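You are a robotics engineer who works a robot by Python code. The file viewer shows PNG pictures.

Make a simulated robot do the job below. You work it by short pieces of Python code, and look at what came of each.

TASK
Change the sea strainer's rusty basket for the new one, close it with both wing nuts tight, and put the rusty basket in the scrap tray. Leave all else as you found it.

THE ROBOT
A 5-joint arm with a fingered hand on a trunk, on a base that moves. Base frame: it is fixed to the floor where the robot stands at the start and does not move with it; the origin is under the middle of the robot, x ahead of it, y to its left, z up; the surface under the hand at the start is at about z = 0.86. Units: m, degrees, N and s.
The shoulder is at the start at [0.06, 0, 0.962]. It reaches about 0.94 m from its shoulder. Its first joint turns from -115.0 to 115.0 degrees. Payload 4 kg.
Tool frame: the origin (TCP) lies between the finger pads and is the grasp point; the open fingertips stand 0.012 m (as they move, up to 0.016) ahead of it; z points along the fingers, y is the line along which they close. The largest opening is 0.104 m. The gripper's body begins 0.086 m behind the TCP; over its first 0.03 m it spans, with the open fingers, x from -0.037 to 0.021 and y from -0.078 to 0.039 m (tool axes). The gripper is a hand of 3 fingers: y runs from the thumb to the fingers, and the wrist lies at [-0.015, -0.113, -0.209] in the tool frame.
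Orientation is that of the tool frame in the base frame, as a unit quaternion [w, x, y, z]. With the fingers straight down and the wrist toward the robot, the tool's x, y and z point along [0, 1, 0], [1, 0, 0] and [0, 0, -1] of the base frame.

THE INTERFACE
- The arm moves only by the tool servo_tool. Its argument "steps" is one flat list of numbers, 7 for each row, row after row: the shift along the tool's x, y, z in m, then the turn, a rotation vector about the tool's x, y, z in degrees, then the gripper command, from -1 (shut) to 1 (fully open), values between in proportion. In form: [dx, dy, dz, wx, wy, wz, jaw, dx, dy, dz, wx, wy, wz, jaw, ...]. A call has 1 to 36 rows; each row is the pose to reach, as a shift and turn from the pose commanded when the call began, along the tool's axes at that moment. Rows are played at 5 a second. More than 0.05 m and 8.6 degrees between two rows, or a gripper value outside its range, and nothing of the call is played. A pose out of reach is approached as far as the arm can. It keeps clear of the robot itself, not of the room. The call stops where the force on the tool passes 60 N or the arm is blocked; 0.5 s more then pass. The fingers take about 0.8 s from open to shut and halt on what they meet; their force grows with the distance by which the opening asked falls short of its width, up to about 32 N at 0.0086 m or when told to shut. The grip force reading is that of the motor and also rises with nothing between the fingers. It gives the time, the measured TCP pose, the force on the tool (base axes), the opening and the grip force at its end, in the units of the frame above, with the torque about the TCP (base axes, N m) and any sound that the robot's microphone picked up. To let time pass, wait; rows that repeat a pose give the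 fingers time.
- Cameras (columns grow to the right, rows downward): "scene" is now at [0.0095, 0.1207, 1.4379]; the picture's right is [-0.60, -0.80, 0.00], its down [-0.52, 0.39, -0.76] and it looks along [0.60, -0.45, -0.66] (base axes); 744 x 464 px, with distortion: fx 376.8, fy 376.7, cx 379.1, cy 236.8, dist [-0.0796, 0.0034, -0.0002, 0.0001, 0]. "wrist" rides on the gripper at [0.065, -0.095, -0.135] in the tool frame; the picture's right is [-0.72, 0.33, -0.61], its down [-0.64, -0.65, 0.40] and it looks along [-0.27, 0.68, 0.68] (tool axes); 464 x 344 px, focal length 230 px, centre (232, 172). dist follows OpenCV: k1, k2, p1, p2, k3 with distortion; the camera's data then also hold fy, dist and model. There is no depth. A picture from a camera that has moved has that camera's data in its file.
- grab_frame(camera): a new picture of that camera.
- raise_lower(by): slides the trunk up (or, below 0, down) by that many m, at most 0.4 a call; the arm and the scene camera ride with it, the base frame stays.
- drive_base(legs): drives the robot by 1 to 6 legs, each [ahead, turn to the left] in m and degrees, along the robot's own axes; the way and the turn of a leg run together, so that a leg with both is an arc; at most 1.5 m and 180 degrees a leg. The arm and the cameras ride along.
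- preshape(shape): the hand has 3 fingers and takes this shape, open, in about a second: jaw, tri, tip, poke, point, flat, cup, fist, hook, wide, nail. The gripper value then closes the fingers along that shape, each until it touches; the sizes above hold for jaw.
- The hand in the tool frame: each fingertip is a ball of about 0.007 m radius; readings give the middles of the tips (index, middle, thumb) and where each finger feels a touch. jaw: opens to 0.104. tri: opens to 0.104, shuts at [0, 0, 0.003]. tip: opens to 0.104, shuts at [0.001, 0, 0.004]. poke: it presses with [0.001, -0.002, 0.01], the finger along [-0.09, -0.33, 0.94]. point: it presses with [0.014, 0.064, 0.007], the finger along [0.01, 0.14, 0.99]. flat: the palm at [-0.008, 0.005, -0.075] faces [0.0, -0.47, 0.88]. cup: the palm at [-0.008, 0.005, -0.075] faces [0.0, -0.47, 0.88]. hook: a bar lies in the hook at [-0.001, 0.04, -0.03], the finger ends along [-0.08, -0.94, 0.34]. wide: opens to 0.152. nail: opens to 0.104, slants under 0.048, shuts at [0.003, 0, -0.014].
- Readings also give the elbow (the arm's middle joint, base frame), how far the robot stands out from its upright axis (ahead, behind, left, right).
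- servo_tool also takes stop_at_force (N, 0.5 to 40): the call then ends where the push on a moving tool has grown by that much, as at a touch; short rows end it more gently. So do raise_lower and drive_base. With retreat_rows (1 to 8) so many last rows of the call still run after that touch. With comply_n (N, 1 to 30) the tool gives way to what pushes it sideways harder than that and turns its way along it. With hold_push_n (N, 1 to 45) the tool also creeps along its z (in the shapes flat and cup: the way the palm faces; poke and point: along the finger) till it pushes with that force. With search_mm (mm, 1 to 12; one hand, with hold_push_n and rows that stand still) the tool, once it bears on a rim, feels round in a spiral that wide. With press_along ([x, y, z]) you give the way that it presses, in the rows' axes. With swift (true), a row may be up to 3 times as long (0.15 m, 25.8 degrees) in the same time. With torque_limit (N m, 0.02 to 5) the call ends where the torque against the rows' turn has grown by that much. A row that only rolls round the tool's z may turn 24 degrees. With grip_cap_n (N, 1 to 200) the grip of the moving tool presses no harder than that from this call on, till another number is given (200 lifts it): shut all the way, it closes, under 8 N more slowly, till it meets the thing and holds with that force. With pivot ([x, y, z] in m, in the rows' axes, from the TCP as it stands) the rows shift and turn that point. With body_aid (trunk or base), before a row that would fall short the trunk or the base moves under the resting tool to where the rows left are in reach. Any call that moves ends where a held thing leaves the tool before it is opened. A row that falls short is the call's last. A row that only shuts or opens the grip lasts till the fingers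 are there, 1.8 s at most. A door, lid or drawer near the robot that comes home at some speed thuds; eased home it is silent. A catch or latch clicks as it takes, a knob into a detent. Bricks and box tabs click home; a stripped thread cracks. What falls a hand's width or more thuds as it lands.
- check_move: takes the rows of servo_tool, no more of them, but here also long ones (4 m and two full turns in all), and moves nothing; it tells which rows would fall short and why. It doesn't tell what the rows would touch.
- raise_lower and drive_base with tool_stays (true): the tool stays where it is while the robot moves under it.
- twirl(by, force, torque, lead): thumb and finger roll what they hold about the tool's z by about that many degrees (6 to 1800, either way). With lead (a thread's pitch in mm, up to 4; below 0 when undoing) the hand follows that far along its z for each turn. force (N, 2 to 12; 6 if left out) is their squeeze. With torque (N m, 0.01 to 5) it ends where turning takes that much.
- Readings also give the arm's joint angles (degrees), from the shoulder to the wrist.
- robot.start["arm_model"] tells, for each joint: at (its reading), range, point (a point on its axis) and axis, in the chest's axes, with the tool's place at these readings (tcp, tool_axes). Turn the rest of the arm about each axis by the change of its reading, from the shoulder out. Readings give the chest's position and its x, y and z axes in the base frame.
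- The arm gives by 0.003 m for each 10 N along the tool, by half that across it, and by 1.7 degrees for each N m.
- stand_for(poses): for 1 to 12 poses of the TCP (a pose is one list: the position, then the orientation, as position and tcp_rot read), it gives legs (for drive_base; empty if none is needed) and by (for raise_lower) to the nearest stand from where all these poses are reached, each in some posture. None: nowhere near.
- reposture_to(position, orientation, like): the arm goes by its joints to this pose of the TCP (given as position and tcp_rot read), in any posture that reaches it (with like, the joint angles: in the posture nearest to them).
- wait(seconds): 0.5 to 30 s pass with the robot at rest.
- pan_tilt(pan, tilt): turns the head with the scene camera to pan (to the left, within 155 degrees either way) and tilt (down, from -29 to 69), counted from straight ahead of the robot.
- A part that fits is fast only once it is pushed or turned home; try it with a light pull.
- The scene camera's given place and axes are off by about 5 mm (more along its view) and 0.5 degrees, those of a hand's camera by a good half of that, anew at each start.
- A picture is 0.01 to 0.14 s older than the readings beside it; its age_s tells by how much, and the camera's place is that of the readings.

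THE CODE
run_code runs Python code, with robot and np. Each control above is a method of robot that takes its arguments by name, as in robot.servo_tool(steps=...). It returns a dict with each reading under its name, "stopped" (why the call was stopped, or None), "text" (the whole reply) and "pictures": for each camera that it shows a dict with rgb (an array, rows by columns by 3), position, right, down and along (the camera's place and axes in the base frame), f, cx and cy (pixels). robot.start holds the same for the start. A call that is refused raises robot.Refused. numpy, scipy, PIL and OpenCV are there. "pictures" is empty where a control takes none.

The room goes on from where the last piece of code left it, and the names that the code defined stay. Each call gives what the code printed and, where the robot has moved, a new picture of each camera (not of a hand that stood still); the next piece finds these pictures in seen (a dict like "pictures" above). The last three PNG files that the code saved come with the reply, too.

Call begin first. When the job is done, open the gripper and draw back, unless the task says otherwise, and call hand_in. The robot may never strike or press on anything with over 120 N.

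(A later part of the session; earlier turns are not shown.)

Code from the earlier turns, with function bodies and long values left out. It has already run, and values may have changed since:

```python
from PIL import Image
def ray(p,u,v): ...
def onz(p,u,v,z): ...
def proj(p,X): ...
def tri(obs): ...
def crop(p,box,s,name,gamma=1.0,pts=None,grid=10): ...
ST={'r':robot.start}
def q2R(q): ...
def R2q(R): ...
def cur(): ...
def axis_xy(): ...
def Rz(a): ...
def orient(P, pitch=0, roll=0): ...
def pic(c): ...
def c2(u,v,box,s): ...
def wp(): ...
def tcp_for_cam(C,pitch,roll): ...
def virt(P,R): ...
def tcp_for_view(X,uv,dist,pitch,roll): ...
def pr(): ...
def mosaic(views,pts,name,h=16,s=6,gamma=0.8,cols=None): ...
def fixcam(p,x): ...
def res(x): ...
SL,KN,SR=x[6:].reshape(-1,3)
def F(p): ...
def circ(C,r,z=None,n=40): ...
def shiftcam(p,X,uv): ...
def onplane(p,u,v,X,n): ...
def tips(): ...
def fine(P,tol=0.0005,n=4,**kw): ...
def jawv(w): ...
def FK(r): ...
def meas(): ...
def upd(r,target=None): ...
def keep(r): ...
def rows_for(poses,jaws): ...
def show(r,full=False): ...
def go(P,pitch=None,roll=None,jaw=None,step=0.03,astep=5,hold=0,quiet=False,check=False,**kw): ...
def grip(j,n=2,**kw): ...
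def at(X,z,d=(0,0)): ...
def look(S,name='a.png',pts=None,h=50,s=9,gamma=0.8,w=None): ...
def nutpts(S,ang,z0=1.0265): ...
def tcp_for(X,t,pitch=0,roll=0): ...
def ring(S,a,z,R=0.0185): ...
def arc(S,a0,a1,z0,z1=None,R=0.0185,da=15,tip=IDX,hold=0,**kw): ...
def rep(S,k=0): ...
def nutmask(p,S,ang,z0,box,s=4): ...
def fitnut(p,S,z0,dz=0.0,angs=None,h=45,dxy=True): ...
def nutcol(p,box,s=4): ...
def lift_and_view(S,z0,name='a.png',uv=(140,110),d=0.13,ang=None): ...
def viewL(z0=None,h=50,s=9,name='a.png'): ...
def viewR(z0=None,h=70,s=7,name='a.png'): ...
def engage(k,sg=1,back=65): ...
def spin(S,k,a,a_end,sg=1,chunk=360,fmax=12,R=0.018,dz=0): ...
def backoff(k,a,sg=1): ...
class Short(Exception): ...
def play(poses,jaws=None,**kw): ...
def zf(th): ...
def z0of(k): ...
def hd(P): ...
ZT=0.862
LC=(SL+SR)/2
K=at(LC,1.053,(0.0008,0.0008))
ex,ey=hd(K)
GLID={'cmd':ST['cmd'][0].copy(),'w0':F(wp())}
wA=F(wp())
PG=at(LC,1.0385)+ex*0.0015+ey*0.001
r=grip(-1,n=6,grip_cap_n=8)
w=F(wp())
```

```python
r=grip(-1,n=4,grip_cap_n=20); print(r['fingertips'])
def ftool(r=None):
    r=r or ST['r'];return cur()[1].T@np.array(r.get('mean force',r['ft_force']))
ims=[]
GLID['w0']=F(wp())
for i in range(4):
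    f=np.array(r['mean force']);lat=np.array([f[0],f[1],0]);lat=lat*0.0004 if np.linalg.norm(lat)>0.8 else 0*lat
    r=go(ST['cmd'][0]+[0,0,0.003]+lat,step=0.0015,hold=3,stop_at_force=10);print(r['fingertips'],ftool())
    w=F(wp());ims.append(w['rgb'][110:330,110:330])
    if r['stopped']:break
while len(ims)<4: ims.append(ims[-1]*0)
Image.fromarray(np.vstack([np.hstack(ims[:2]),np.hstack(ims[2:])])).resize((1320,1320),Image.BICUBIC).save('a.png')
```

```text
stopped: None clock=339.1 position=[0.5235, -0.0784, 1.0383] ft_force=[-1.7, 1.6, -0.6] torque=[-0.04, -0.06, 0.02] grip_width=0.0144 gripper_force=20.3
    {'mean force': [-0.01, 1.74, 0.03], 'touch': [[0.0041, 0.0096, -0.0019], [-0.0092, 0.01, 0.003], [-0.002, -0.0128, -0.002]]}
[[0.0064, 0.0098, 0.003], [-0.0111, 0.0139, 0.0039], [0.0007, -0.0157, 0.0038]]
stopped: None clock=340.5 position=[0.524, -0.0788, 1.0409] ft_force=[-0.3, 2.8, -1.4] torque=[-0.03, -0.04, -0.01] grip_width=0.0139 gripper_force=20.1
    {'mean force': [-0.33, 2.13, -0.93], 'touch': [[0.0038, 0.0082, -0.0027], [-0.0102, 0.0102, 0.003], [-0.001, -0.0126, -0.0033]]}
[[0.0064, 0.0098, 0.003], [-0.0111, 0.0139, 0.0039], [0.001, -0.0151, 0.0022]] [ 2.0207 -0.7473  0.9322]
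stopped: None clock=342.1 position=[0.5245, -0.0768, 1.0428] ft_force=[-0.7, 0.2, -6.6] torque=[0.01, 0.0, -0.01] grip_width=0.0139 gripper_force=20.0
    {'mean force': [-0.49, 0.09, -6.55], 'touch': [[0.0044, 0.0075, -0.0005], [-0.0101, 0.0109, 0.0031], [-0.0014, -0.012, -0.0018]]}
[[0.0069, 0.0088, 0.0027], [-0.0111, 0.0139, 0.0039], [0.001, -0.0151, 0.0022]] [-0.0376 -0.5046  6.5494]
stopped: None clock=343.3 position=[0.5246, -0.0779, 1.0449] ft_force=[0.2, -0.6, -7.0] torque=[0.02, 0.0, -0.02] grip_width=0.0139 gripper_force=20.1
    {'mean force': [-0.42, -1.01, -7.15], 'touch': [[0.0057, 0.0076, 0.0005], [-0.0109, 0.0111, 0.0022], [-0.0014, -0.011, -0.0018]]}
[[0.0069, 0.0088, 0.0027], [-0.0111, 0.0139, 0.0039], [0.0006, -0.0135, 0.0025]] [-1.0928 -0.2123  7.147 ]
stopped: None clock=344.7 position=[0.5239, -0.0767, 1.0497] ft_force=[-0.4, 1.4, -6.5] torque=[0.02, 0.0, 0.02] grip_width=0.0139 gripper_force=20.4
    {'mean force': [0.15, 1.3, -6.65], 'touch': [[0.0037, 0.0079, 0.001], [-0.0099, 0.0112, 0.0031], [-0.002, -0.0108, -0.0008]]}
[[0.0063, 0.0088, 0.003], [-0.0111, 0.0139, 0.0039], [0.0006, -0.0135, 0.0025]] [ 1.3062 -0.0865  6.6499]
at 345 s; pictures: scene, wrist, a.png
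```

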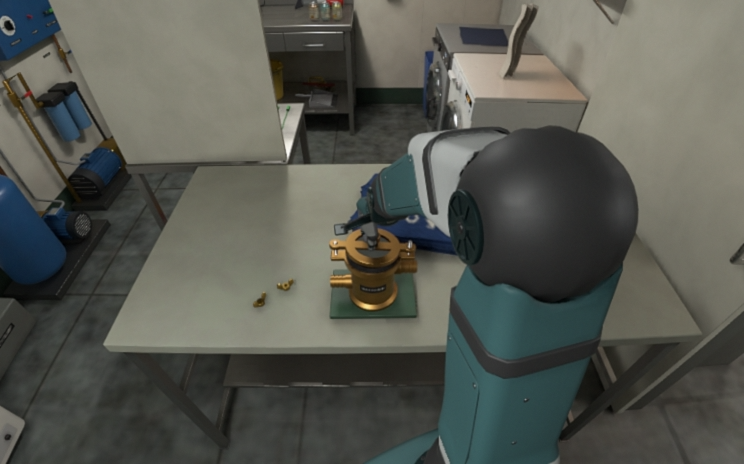

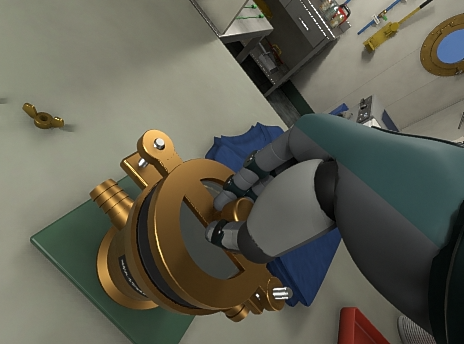

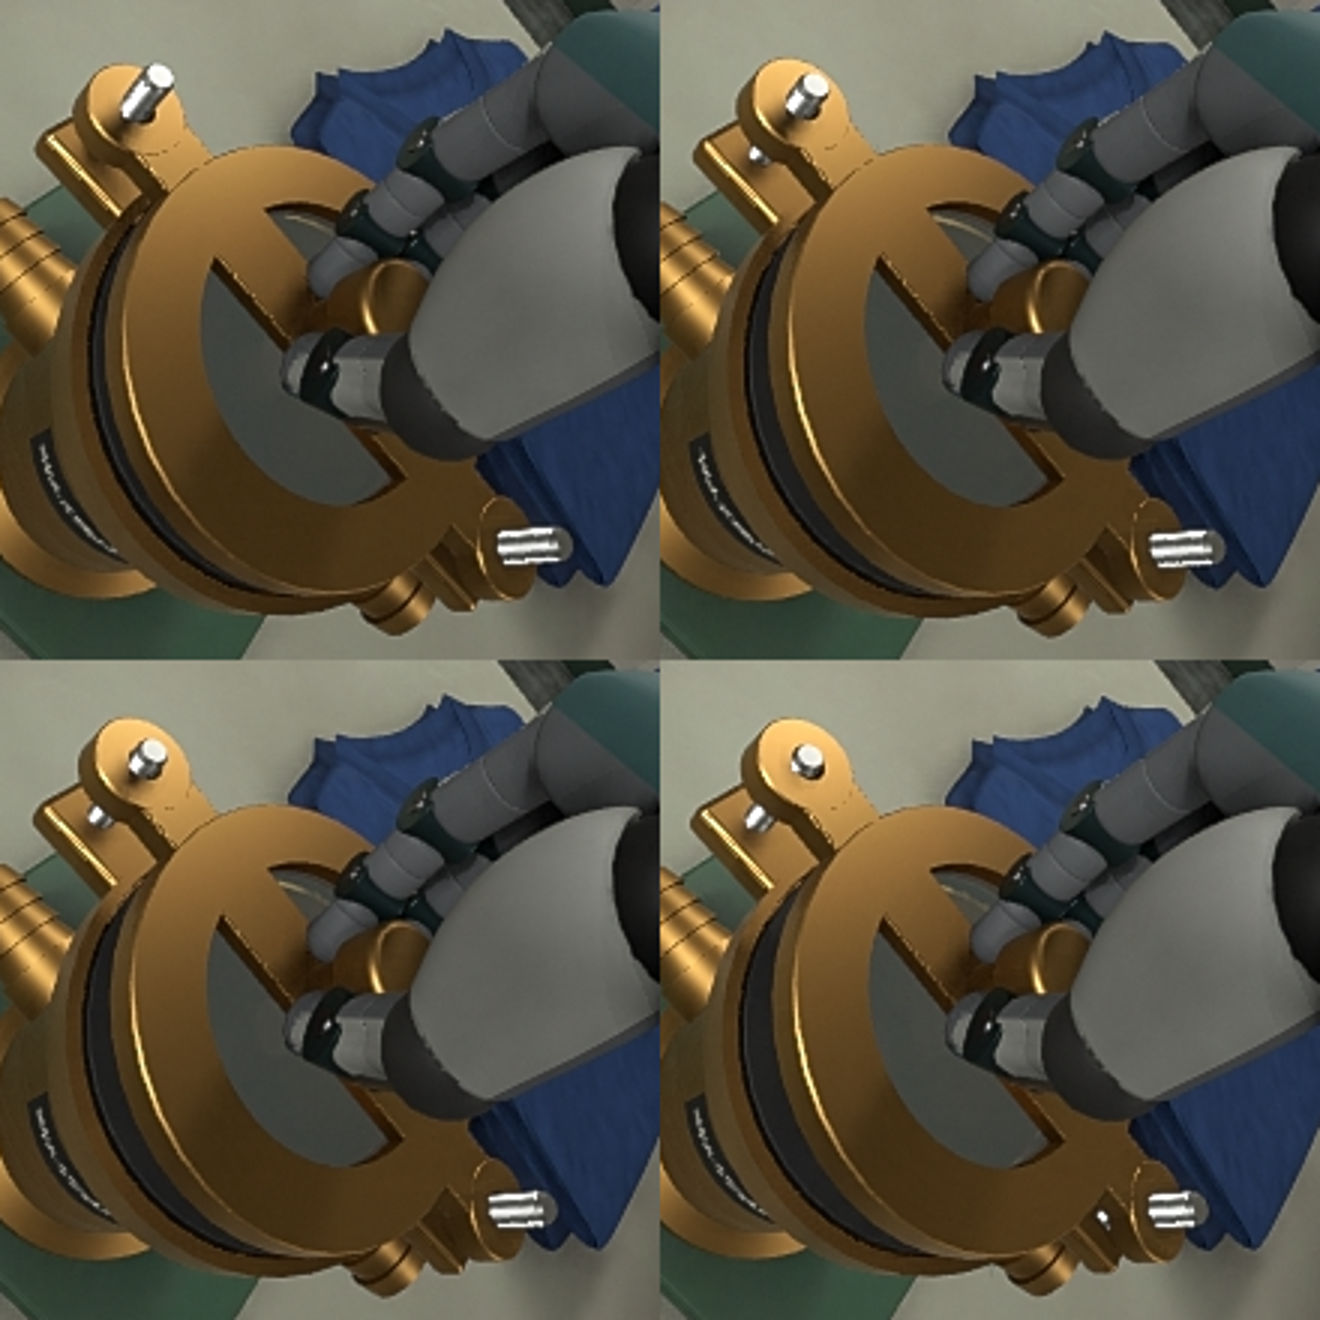

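```python
ims=[];GLID['path']=[]
for i in range(4):
    f=np.array(r['mean force']);lat=np.array([f[0],f[1],0]);lat=lat*0.0003 if np.linalg.norm(lat)>1.0 else 0*lat
    r=go(ST['cmd'][0]+[0,0,0.007]+lat,step=0.0015,hold=3,stop_at_force=5);print(r['fingertips'],ftool())
    w=F(wp());ims.append(w['rgb'][110:330,110:330]);GLID['path'].append((ST['cmd'][0].copy(),w))
    if r['stopped']:break
while len(ims)<4: ims.append(ims[-1]*0)
Image.fromarray(np.vstack([np.hstack(ims[:2]),np.hstack(ims[2:])])).resize((1320,1320),Image.BICUBIC).save('a.png')
```

```text
stopped: None clock=346.8 position=[0.5245, -0.0755, 1.055] ft_force=[0.3, -0.8, -6.5] torque=[0.05, -0.01, 0.05] grip_width=0.0139 gripper_force=20.5
    {'mean force': [0.44, -0.04, -6.55], 'touch': [[0.0033, 0.0087, 0.0019], [-0.0097, 0.0108, 0.0023], [-0.0016, -0.011, -0.0023]]}
[[0.005, 0.0092, 0.0026], [-0.0114, 0.0131, 0.0035], [0.0006, -0.0135, 0.0025]] [0.0296 0.4596 6.5487]
stopped: None clock=349.1 position=[0.5233, -0.0765, 1.0663] ft_force=[0.4, 0.9, -6.9] torque=[0.07, -0.01, 0.02] grip_width=0.0134 gripper_force=19.6
    {'mean force': [0.3, 0.37, -6.34], 'touch': [[0.0062, 0.0089, 0.0036], [-0.0112, 0.0115, 0.0011], [-0.0021, -0.0108, -0.0012]]}
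[[0.0058, 0.0087, 0.0033], [-0.0114, 0.0131, 0.0035], [0.0006, -0.0135, 0.0025]] [0.4135 0.2316 6.3402]
stopped: None clock=350.9 position=[0.5234, -0.0768, 1.0737] ft_force=[-0.1, -0.2, -7.2] torque=[0.0, -0.04, 0.0] grip_width=0.0143 gripper_force=20.0
    {'mean force': [0.13, 0.54, -6.97], 'touch': [[0.0051, 0.0084, 0.002], [-0.0106, 0.0108, 0.0015], [-0.0014, -0.0116, -0.0007]]}
[[0.0064, 0.0082, 0.0032], [-0.0123, 0.0142, 0.003], [-0.0013, -0.015, 0.0023]] [0.5462 0.0326 6.9707]
stopped: None clock=352.7 position=[0.5247, -0.0763, 1.08] ft_force=[0.6, -0.6, -6.3] torque=[0.05, -0.06, 0.01] grip_width=0.0143 gripper_force=20.6
    {'mean force': [0.06, 0.01, -6.71], 'touch': [[0.005, 0.0078, 0.0017], [-0.0114, 0.0114, 0.0019], [-0.0018, -0.0103, -0.0012]]}
[[0.0064, 0.0082, 0.0032], [-0.0123, 0.0142, 0.003], [-0.0013, -0.015, 0.0023]] [0.013  0.0673 6.7099]
at 353 s; pictures: scene, wrist, a.png
```

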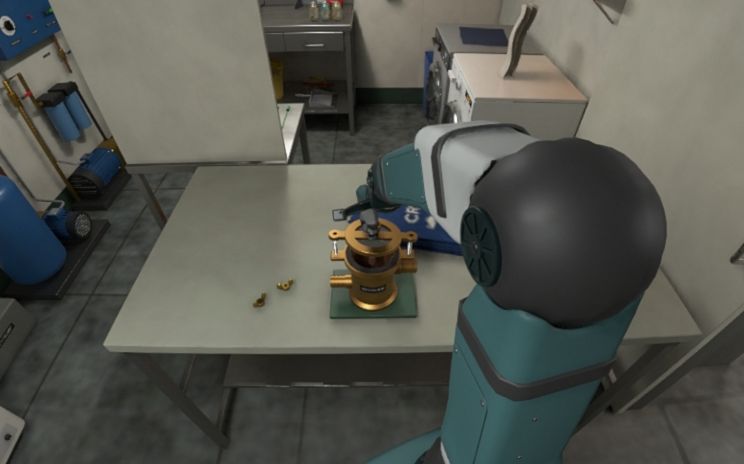

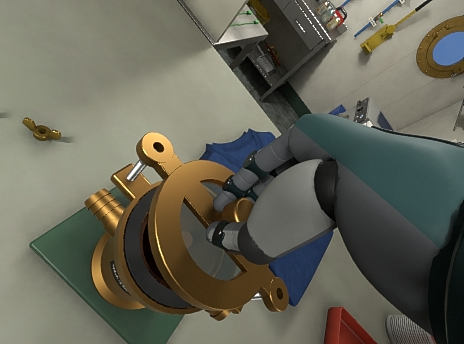

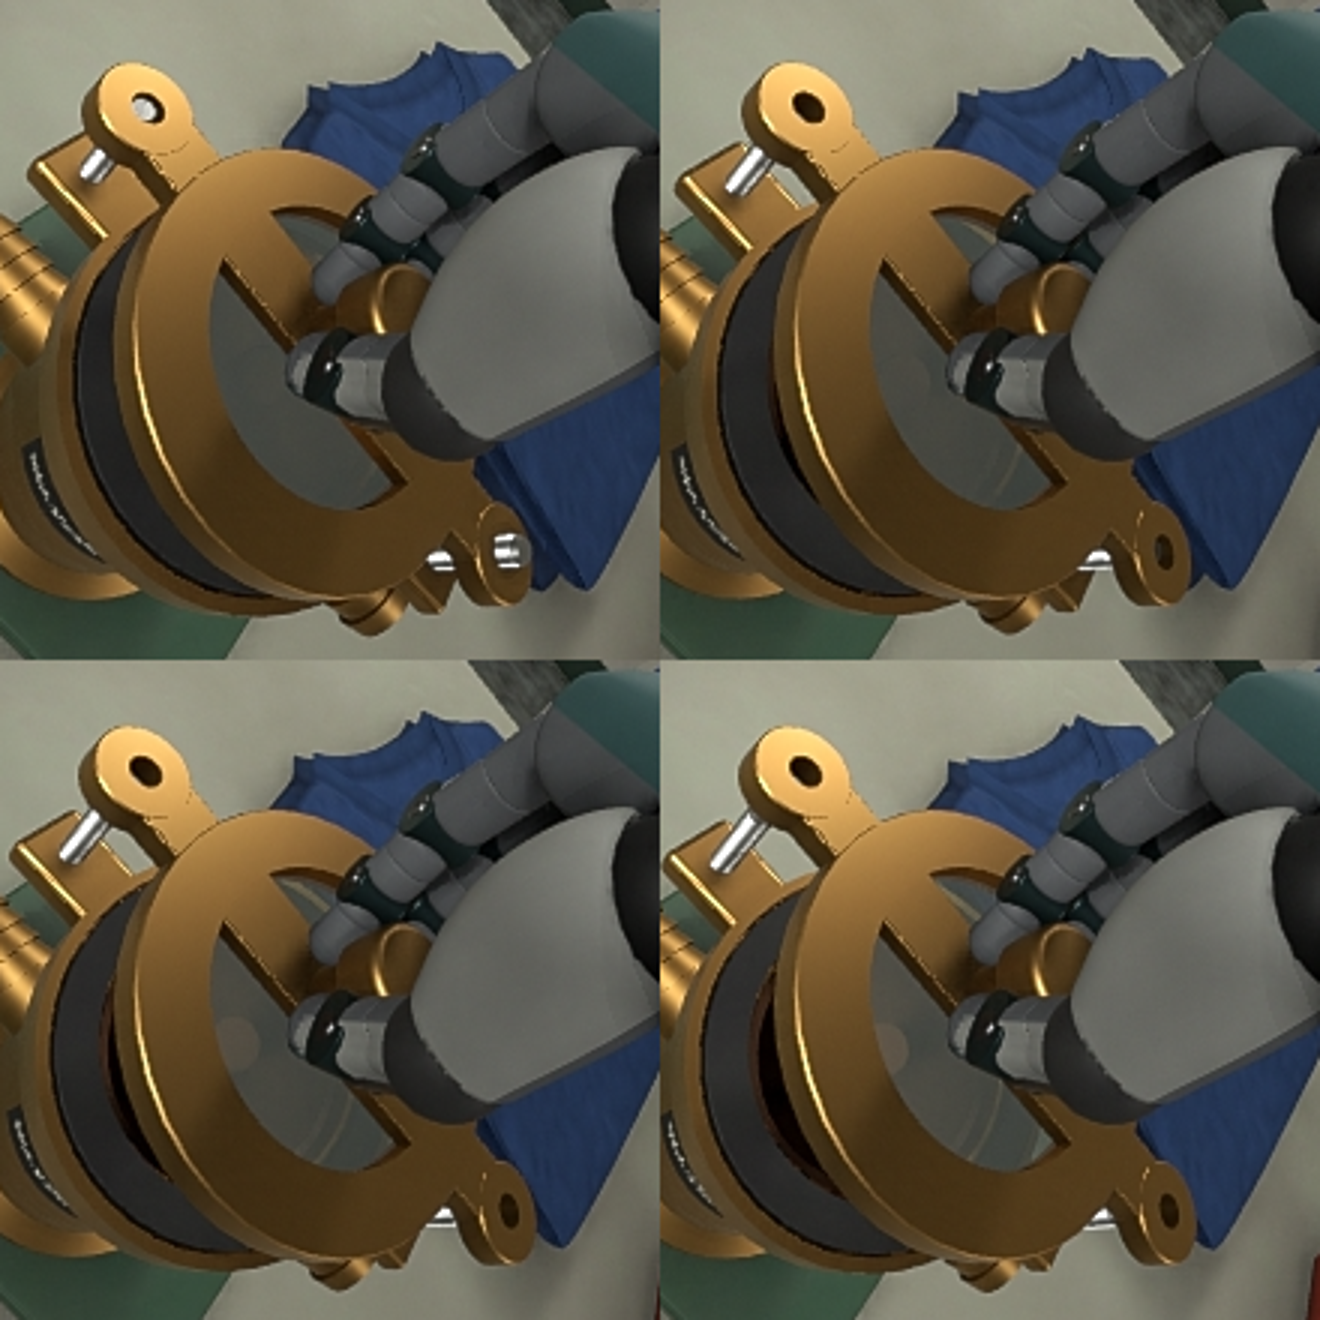

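```python
PLID=np.array([0.70,0.28,ZT])
r=go(at(ST['cmd'][0],1.10),step=0.005,quiet=True)
r=go(at([0.60,0.10],1.10),step=0.012,quiet=True)
r=go(at(PLID,1.02),step=0.012,quiet=True)
r=go(at(PLID,0.905),step=0.010,hold=2);print(r['fingertips'],r['joint angles'])
w=F(wp());GLID['w2']=w;crop(w,(90,100,330,340),4,'a.png',0.8,grid=20)
```

```text
stopped: None clock=365.0 position=[0.699, 0.2814, 0.9037] ft_force=[0.1, 0.5, -7.2] torque=[0.04, 0.03, -0.03] grip_width=0.0139 gripper_force=19.8
    {'mean force': [0.32, 0.1, -6.54], 'touch': [[0.0054, 0.0077, 0.0008], [-0.0101, 0.01, 0.0023], [-0.0024, -0.0114, -0.0008]]}
[[0.0064, 0.0082, 0.0032], [-0.0111, 0.0132, 0.0027], [-0.0005, -0.0149, 0.0018]] [-22.5, 51.6, 0.0, 78.5, 0.0, 13.0, 0.0]
at 365 s; pictures: scene, wrist, a.png
```

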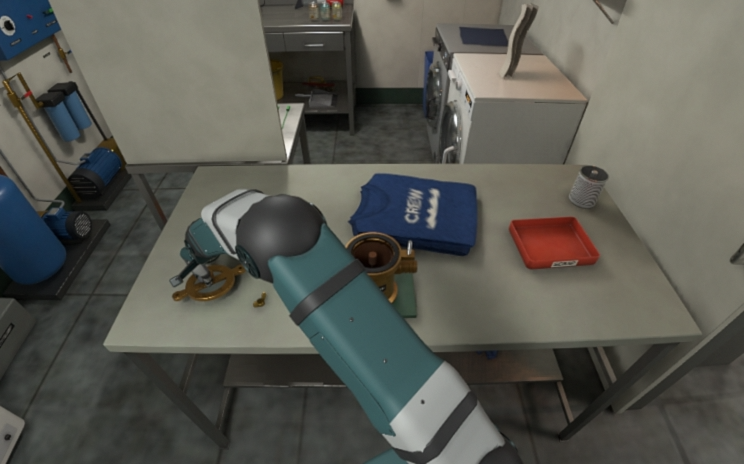

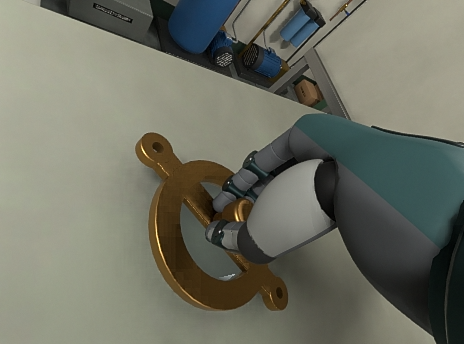

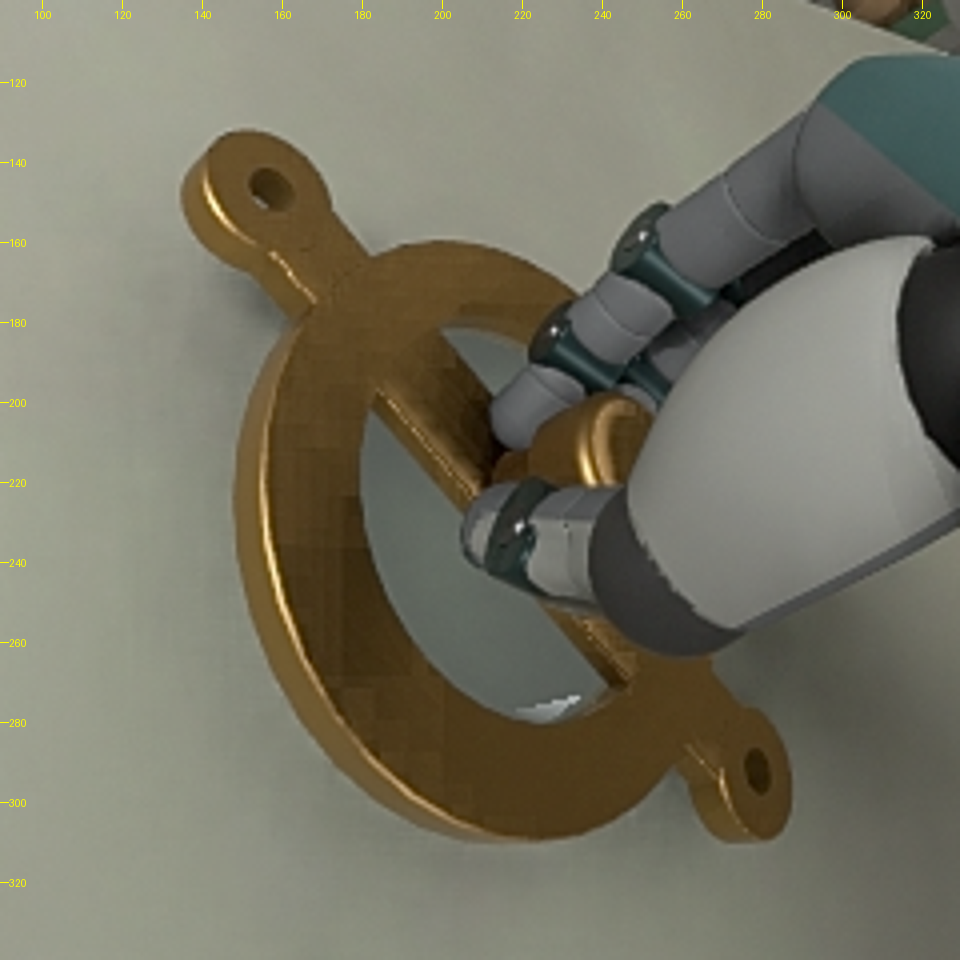

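```python
r=go(at(PLID,0.875),step=0.001,stop_at_force=6.5)
r=grip(-1,n=3)
print(ST['cmd'][0])
```

```text
stopped: stopped in row 30: the force on the tool changed by as much as was asked; the commanded pose now lies on the row's line, as far along as the tool got clock=371.6 position=[0.7, 0.2797, 0.8809] ft_force=[-0.3, 0.0, -3.3] torque=[0.03, -0.17, 0.02] grip_width=0.0147 gripper_force=19.7
    {'touch': [[0.0036, 0.0074, 0.0008], [-0.0114, 0.0101, 0.002], [-0.0016, -0.0126, -0.0039]], 'stopped in row 30': "the force on the tool changed by as much as was asked; the commanded pose now lies on the row's line, as far along as the tool got"}
stopped: None clock=372.2 position=[0.6997, 0.2802, 0.8813] ft_force=[1.4, -0.6, -4.2] torque=[0.03, -0.2, 0.02] grip_width=0.0147 gripper_force=20.3
    {'mean force': [0.52, 0.21, -3.61], 'touch': [[0.0046, 0.007, 0.0019], [-0.011, 0.0105, 0.002], [-0.0003, -0.0133, -0.0026]]}
[0.7    0.2797 0.8809]
at 372 s; pictures: scene, wrist
```

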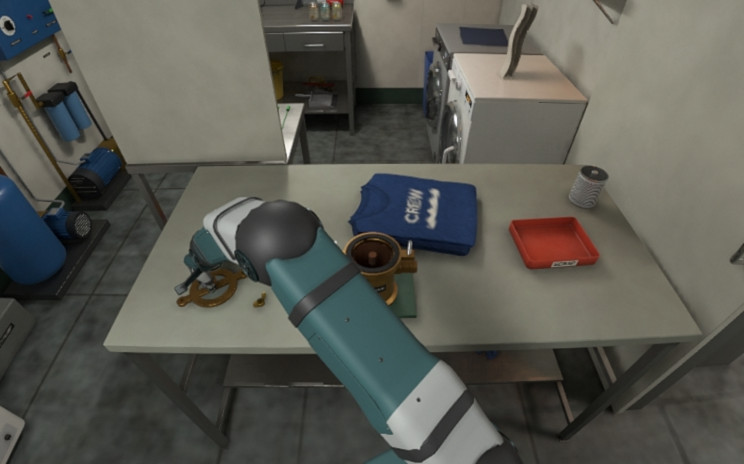

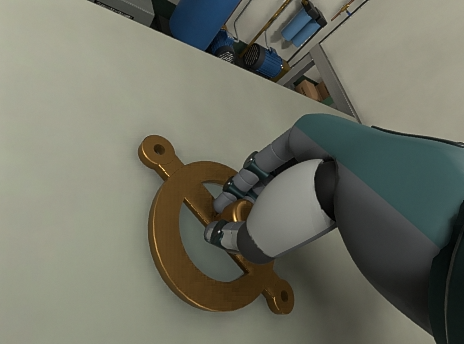

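```python
r=go(ST['cmd'][0]-[0,0,0.002],step=0.001,hold=2)
r=grip(jawv(0.046),n=4)
PLID_T=ST['cmd'][0].copy()
w=F(wp());GLID['w3']=w
r=go(ST['cmd'][0]+[0,0,0.05],step=0.008,quiet=True,hold=1);GLID['w4']=F(wp())
r=go(at(PLID,1.10),quiet=True)
r=go([0.56,-0.10,1.12],quiet=True)
r=go([0.555,-0.155,1.09],quiet=True,hold=2);wP1=F(wp())
r=go([0.49,-0.14,1.075],quiet=True,hold=2);wP2=F(wp())
look(at(LC,1.0),'a.png',h=80,s=6,gamma=0.55,w=wP1);look(at(LC,1.0),'b.png',h=80,s=6,gamma=0.55,w=wP2)
```

```text
stopped: None clock=373.3 position=[0.6996, 0.2796, 0.8808] ft_force=[-1.8, 0.0, -1.4] torque=[0.04, -0.28, 0.03] grip_width=0.0147 gripper_force=20.2
    {'mean force': [-1.32, 0.51, -1.46], 'touch': [[0.0048, 0.0072, 0.0021], [-0.0111, 0.0101, 0.0017], [-0.001, -0.0133, -0.0041]]}
stopped: None clock=376.1 position=[0.6996, 0.2814, 0.8801] ft_force=[0.3, -0.5, -0.5] torque=[0.03, 0.01, -0.02] grip_width=0.0457 gripper_force=0.1
    {'mean force': [-0.17, 0.26, -0.54]}
at 385 s; pictures: scene, wrist, a.png, b.png
```

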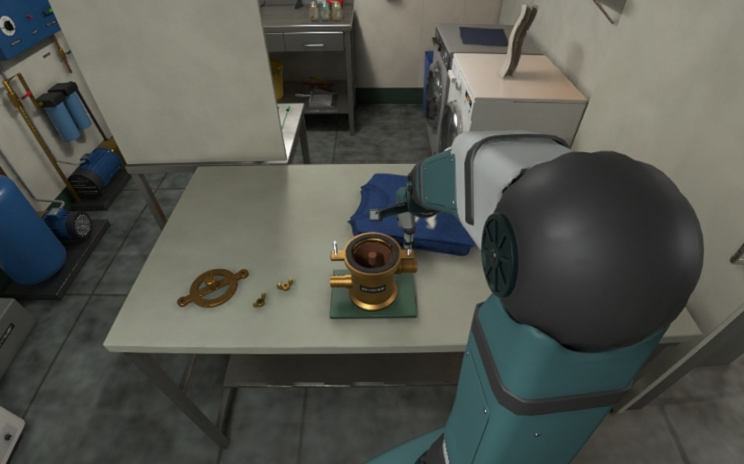

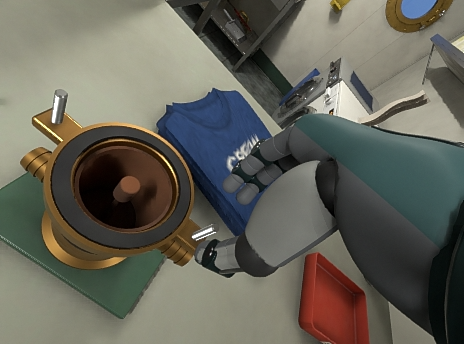

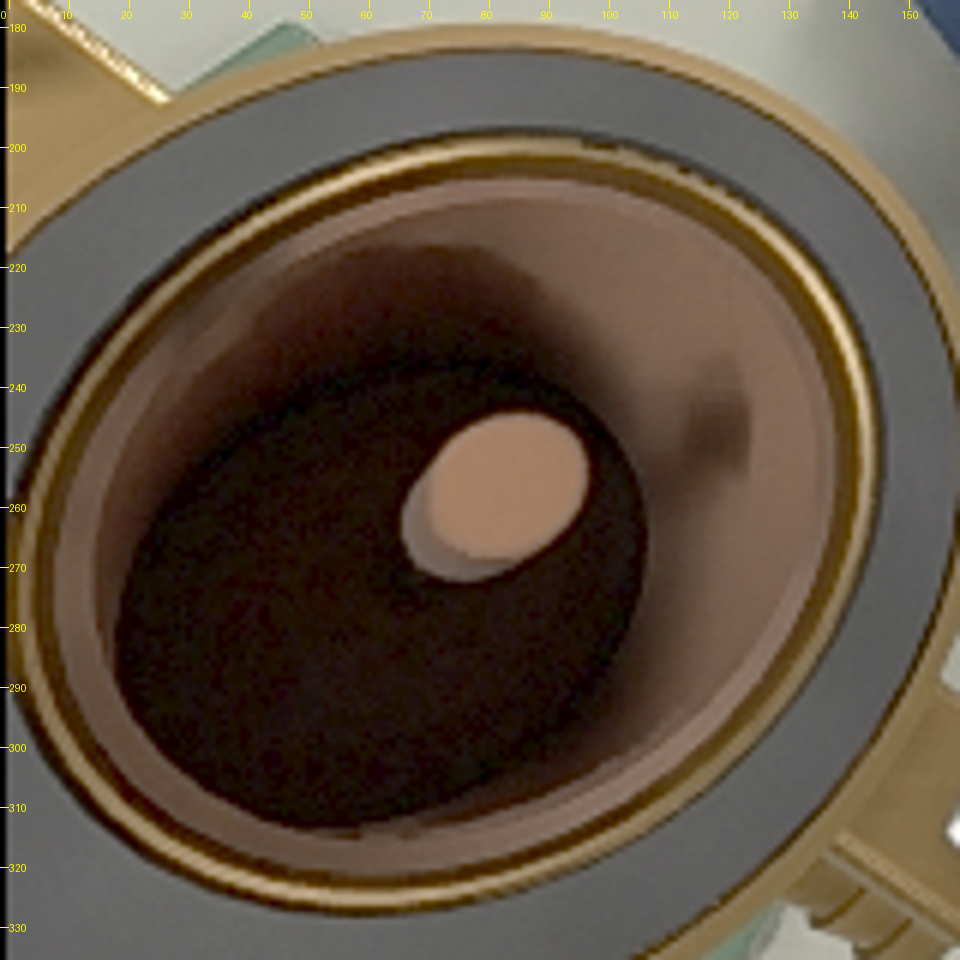

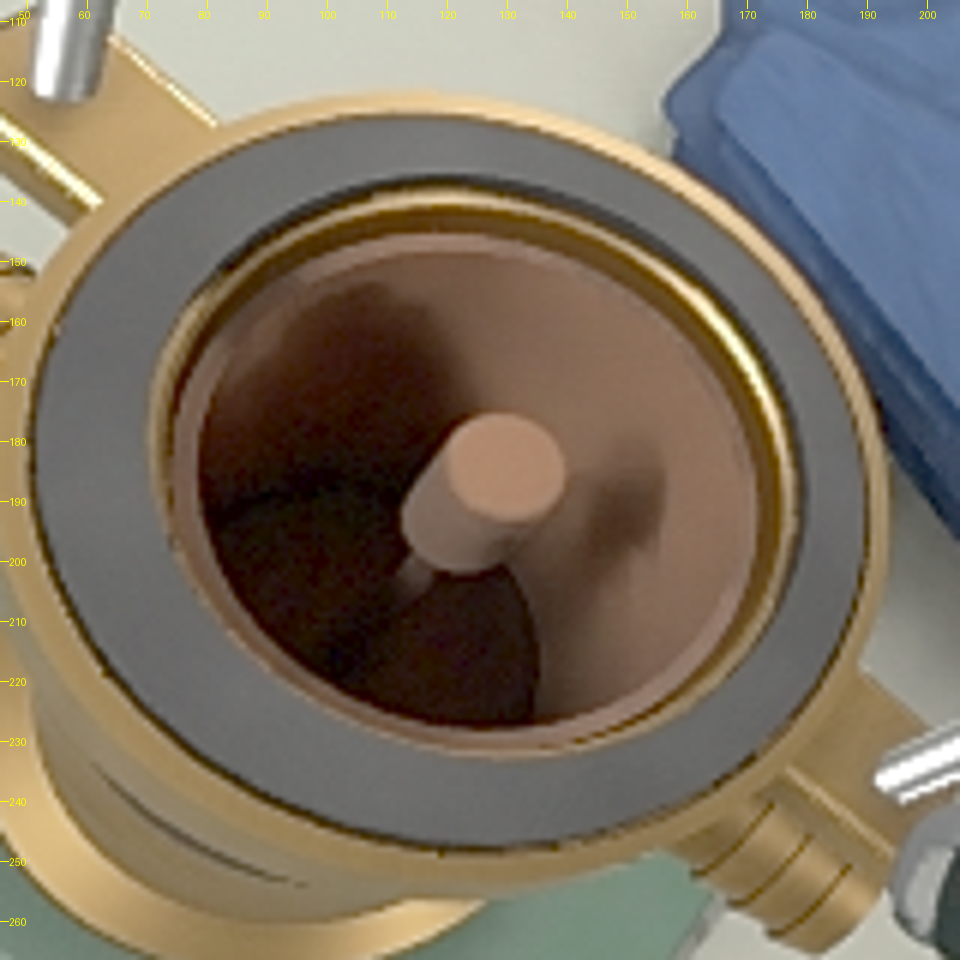

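```python
def lookbox(w,S,h):
    u,v=np.round(proj(w,S)[0]).astype(int);return (u-h,v-h)
b1=lookbox(wP1,at(LC,1.0),80);b2=lookbox(wP2,at(LC,1.0),80)
BK,e=tri([(wP1,*c2(507,485,b1,6)),(wP2,*c2(506,466,b2,6))]);print(BK,e)
pts=np.vstack([circ(BK,.008),circ(BK,.008,BK[2]-.024),circ(LC,.044,1.0165,80),circ(LC,.058,1.0165,80),circ(BK,.038,1.005,60),circ(BK,.0355,1.005,60)])
look(at(LC,1.0),'a.png',h=80,s=6,gamma=0.55,w=wP1,pts=pts);look(at(LC,1.0),'b.png',h=80,s=6,gamma=0.55,w=wP2,pts=pts)
```

```text
[ 0.521  -0.0813  1.0095] [array([-0.6, -0.3]), array([0.5, 0.3])]
at 385 s; pictures: a.png, b.png
```

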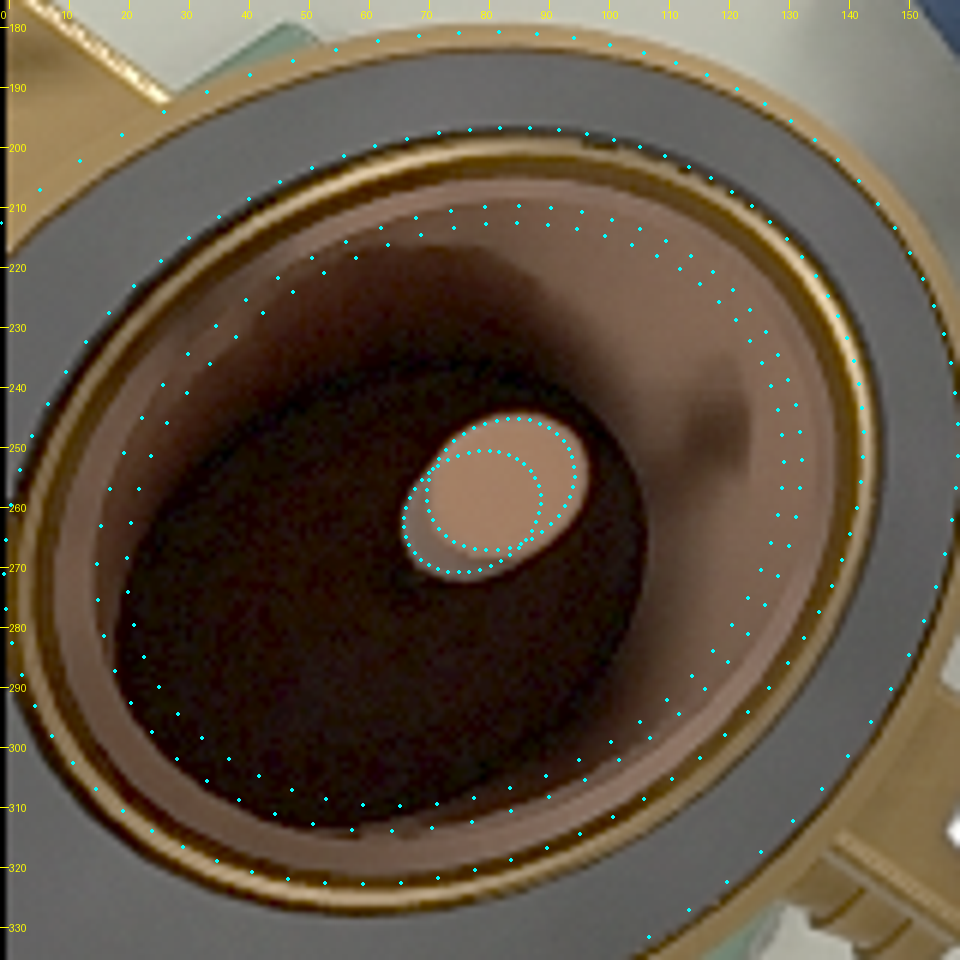

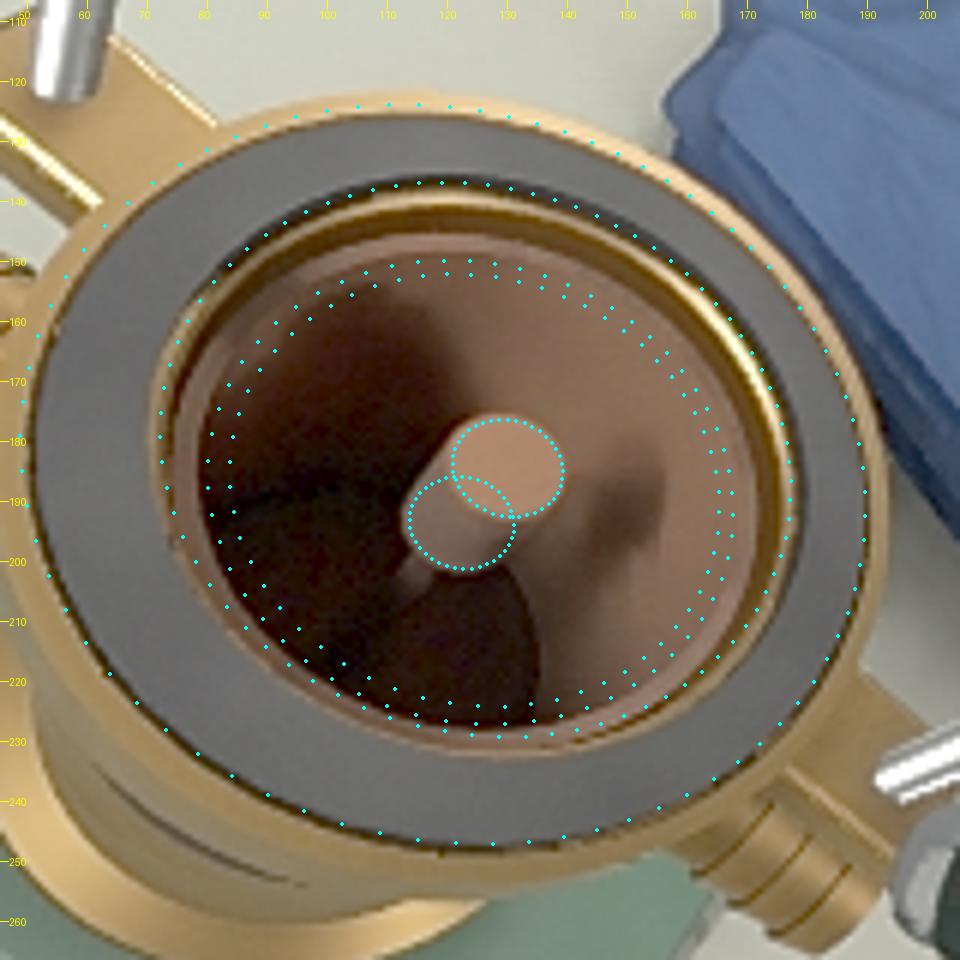

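```python
BK=np.array([0.5215,-0.0808,1.0095]);ex,ey=hd(BK)
PB=at(BK,0.999)+ex*0.002+ey*0.001
r=go(at(PB,1.07),jaw=jawv(0.029),quiet=True,hold=2)
r=go(at(PB,1.03),step=0.01,quiet=True,hold=1)
r=go(PB,step=0.004,hold=2,stop_at_force=4)
r=grip(-1,n=6,grip_cap_n=8); print(r['fingertips'],tips()-BK)
w=F(wp()); crop(w,(110,100,350,330),5,'a.png',0.7,grid=20)
```

```text
stopped: None clock=390.5 position=[0.5226, -0.0783, 1.0001] ft_force=[-1.6, 2.7, 2.2] torque=[-0.08, -0.11, 0.02] grip_width=0.027 gripper_force=0.0
    {'mean force': [-1.56, 1.27, 2.33], 'touch': [None, [-0.0142, 0.0432, -0.0081], None]}
stopped: None clock=392.9 position=[0.5236, -0.078, 0.9999] ft_force=[-0.3, -0.5, 0.4] torque=[0.03, -0.03, -0.03] grip_width=0.0099 gripper_force=7.8
    {'mean force': [-0.27, 0.26, 0.42], 'touch': [[0.004, 0.0085, 0.0036], [-0.0078, 0.0075, 0.0039], [-0.001, -0.0072, 0.0036]]}
[[0.0064, 0.0135, 0.0046], [-0.0109, 0.0127, 0.0041], [0.0005, -0.0129, 0.003]] [[ 0.0166  0.0063 -0.0142]
 [ 0.0123 -0.0105 -0.0137]
 [-0.0104  0.0059 -0.0126]]
at 393 s; pictures: scene, wrist, a.png
```

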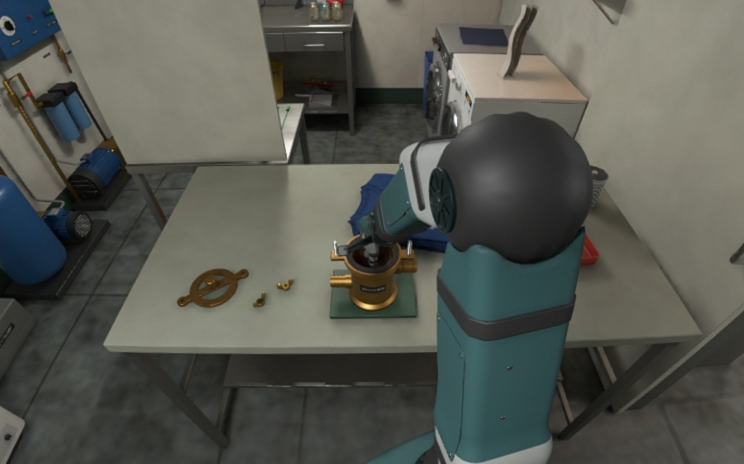

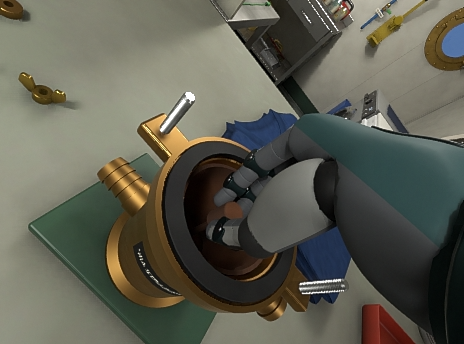

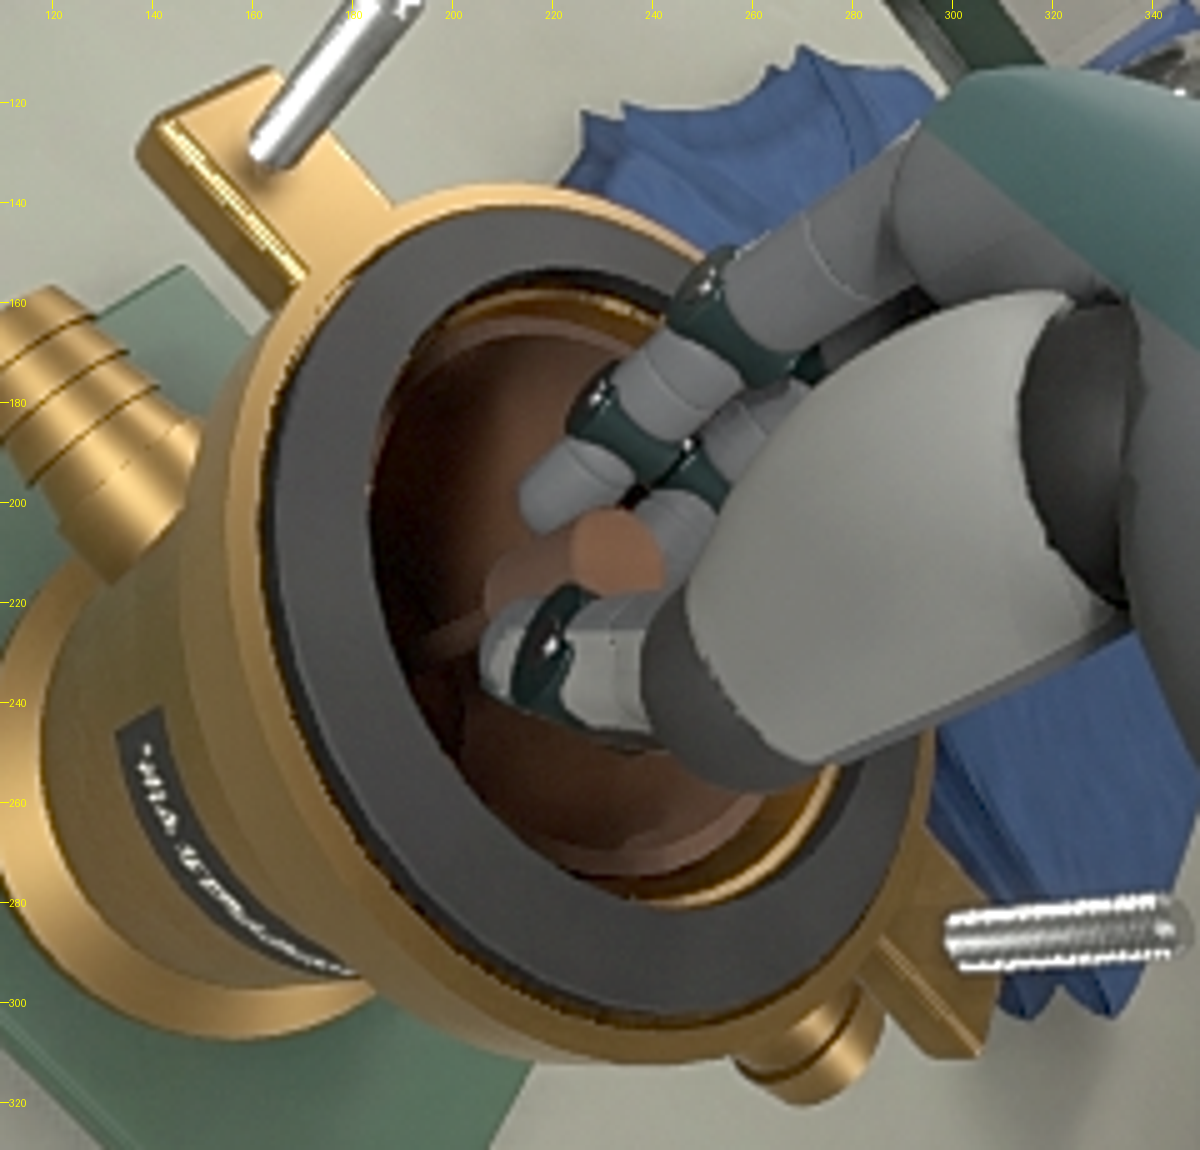

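```python
r=grip(-1,n=3,grip_cap_n=12)
GB={'cmd':ST['cmd'][0].copy(),'w0':F(wp())}
for dz in (0.008,0.022,0.05,0.06):
    f=np.array(r['mean force']);lat=np.array([f[0],f[1],0]);lat=lat*0.0003 if np.linalg.norm(lat)>1.0 else 0*lat
    r=go(ST['cmd'][0]+[0,0,dz]+lat,step=0.004,hold=2,stop_at_force=6);print(r['fingertips'])
    if r['stopped']:break
w=F(wp());GB['w1']=w; crop(w,(90,100,330,340),4,'a.png',0.7,grid=20)
s=pic('scene');crop(s,(320,170,440,320),7,'b.png',0.7)
```

```text
stopped: None clock=393.6 position=[0.5236, -0.0782, 1.0] ft_force=[0.2, -0.1, -1.2] torque=[0.01, 0.03, 0.0] grip_width=0.0083 gripper_force=11.9
    {'mean force': [-0.23, -0.27, 0.06], 'touch': [[0.0038, 0.0096, 0.0044], [-0.007, 0.0083, 0.0045], [0.0003, -0.0073, 0.0033]]}
stopped: None clock=394.6 position=[0.5233, -0.0789, 1.007] ft_force=[-0.8, 0.2, -1.7] torque=[0.01, 0.05, 0.02] grip_width=0.0082 gripper_force=12.0
    {'mean force': [-0.49, -0.04, -1.35], 'touch': [[0.004, 0.0098, 0.0041], [-0.007, 0.0072, 0.0044], [0.0001, -0.0069, 0.003]]}
[[0.0063, 0.0124, 0.0038], [-0.0109, 0.0127, 0.0041], [0.0, -0.012, 0.0028]]
stopped: None clock=396.6 position=[0.5226, -0.0799, 1.0284] ft_force=[-0.6, -0.4, -1.3] torque=[0.01, 0.02, -0.02] grip_width=0.0082 gripper_force=11.7
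    {'mean force': [-0.05, 0.16, -1.48], 'touch': [[0.0036, 0.0086, 0.0036], [-0.0082, 0.0085, 0.004], [0.0004, -0.0072, 0.003]]}
[[0.0063, 0.0124, 0.0038], [-0.0109, 0.0127, 0.0041], [0.0, -0.012, 0.0028]]
stopped: None clock=399.8 position=[0.5228, -0.079, 1.0797] ft_force=[0.7, 0.6, -2.0] torque=[0.01, -0.04, -0.05] grip_width=0.0084 gripper_force=12.2
    {'mean force': [-0.5, 0.04, -1.62], 'touch': [[0.0026, 0.0088, 0.0041], [-0.0079, 0.0074, 0.0046], [-0.0003, -0.0075, 0.0026]]}
[[0.0063, 0.0124, 0.0038], [-0.0109, 0.0127, 0.0041], [0.001, -0.0121, 0.0031]]
stopped: None clock=403.6 position=[0.5233, -0.078, 1.1396] ft_force=[-0.9, 0.6, -1.9] torque=[0.0, -0.02, -0.04] grip_width=0.0079 gripper_force=12.1
    {'mean force': [-0.34, 0.0, -1.47], 'touch': [[0.003, 0.0081, 0.0045], [-0.0088, 0.0077, 0.0041], [-0.0011, -0.007, 0.0024]]}
[[0.0051, 0.0117, 0.0038], [-0.0109, 0.0127, 0.0041], [-0.0004, -0.0134, 0.0028]]
at 404 s; pictures: scene, wrist, a.png, b.png
```

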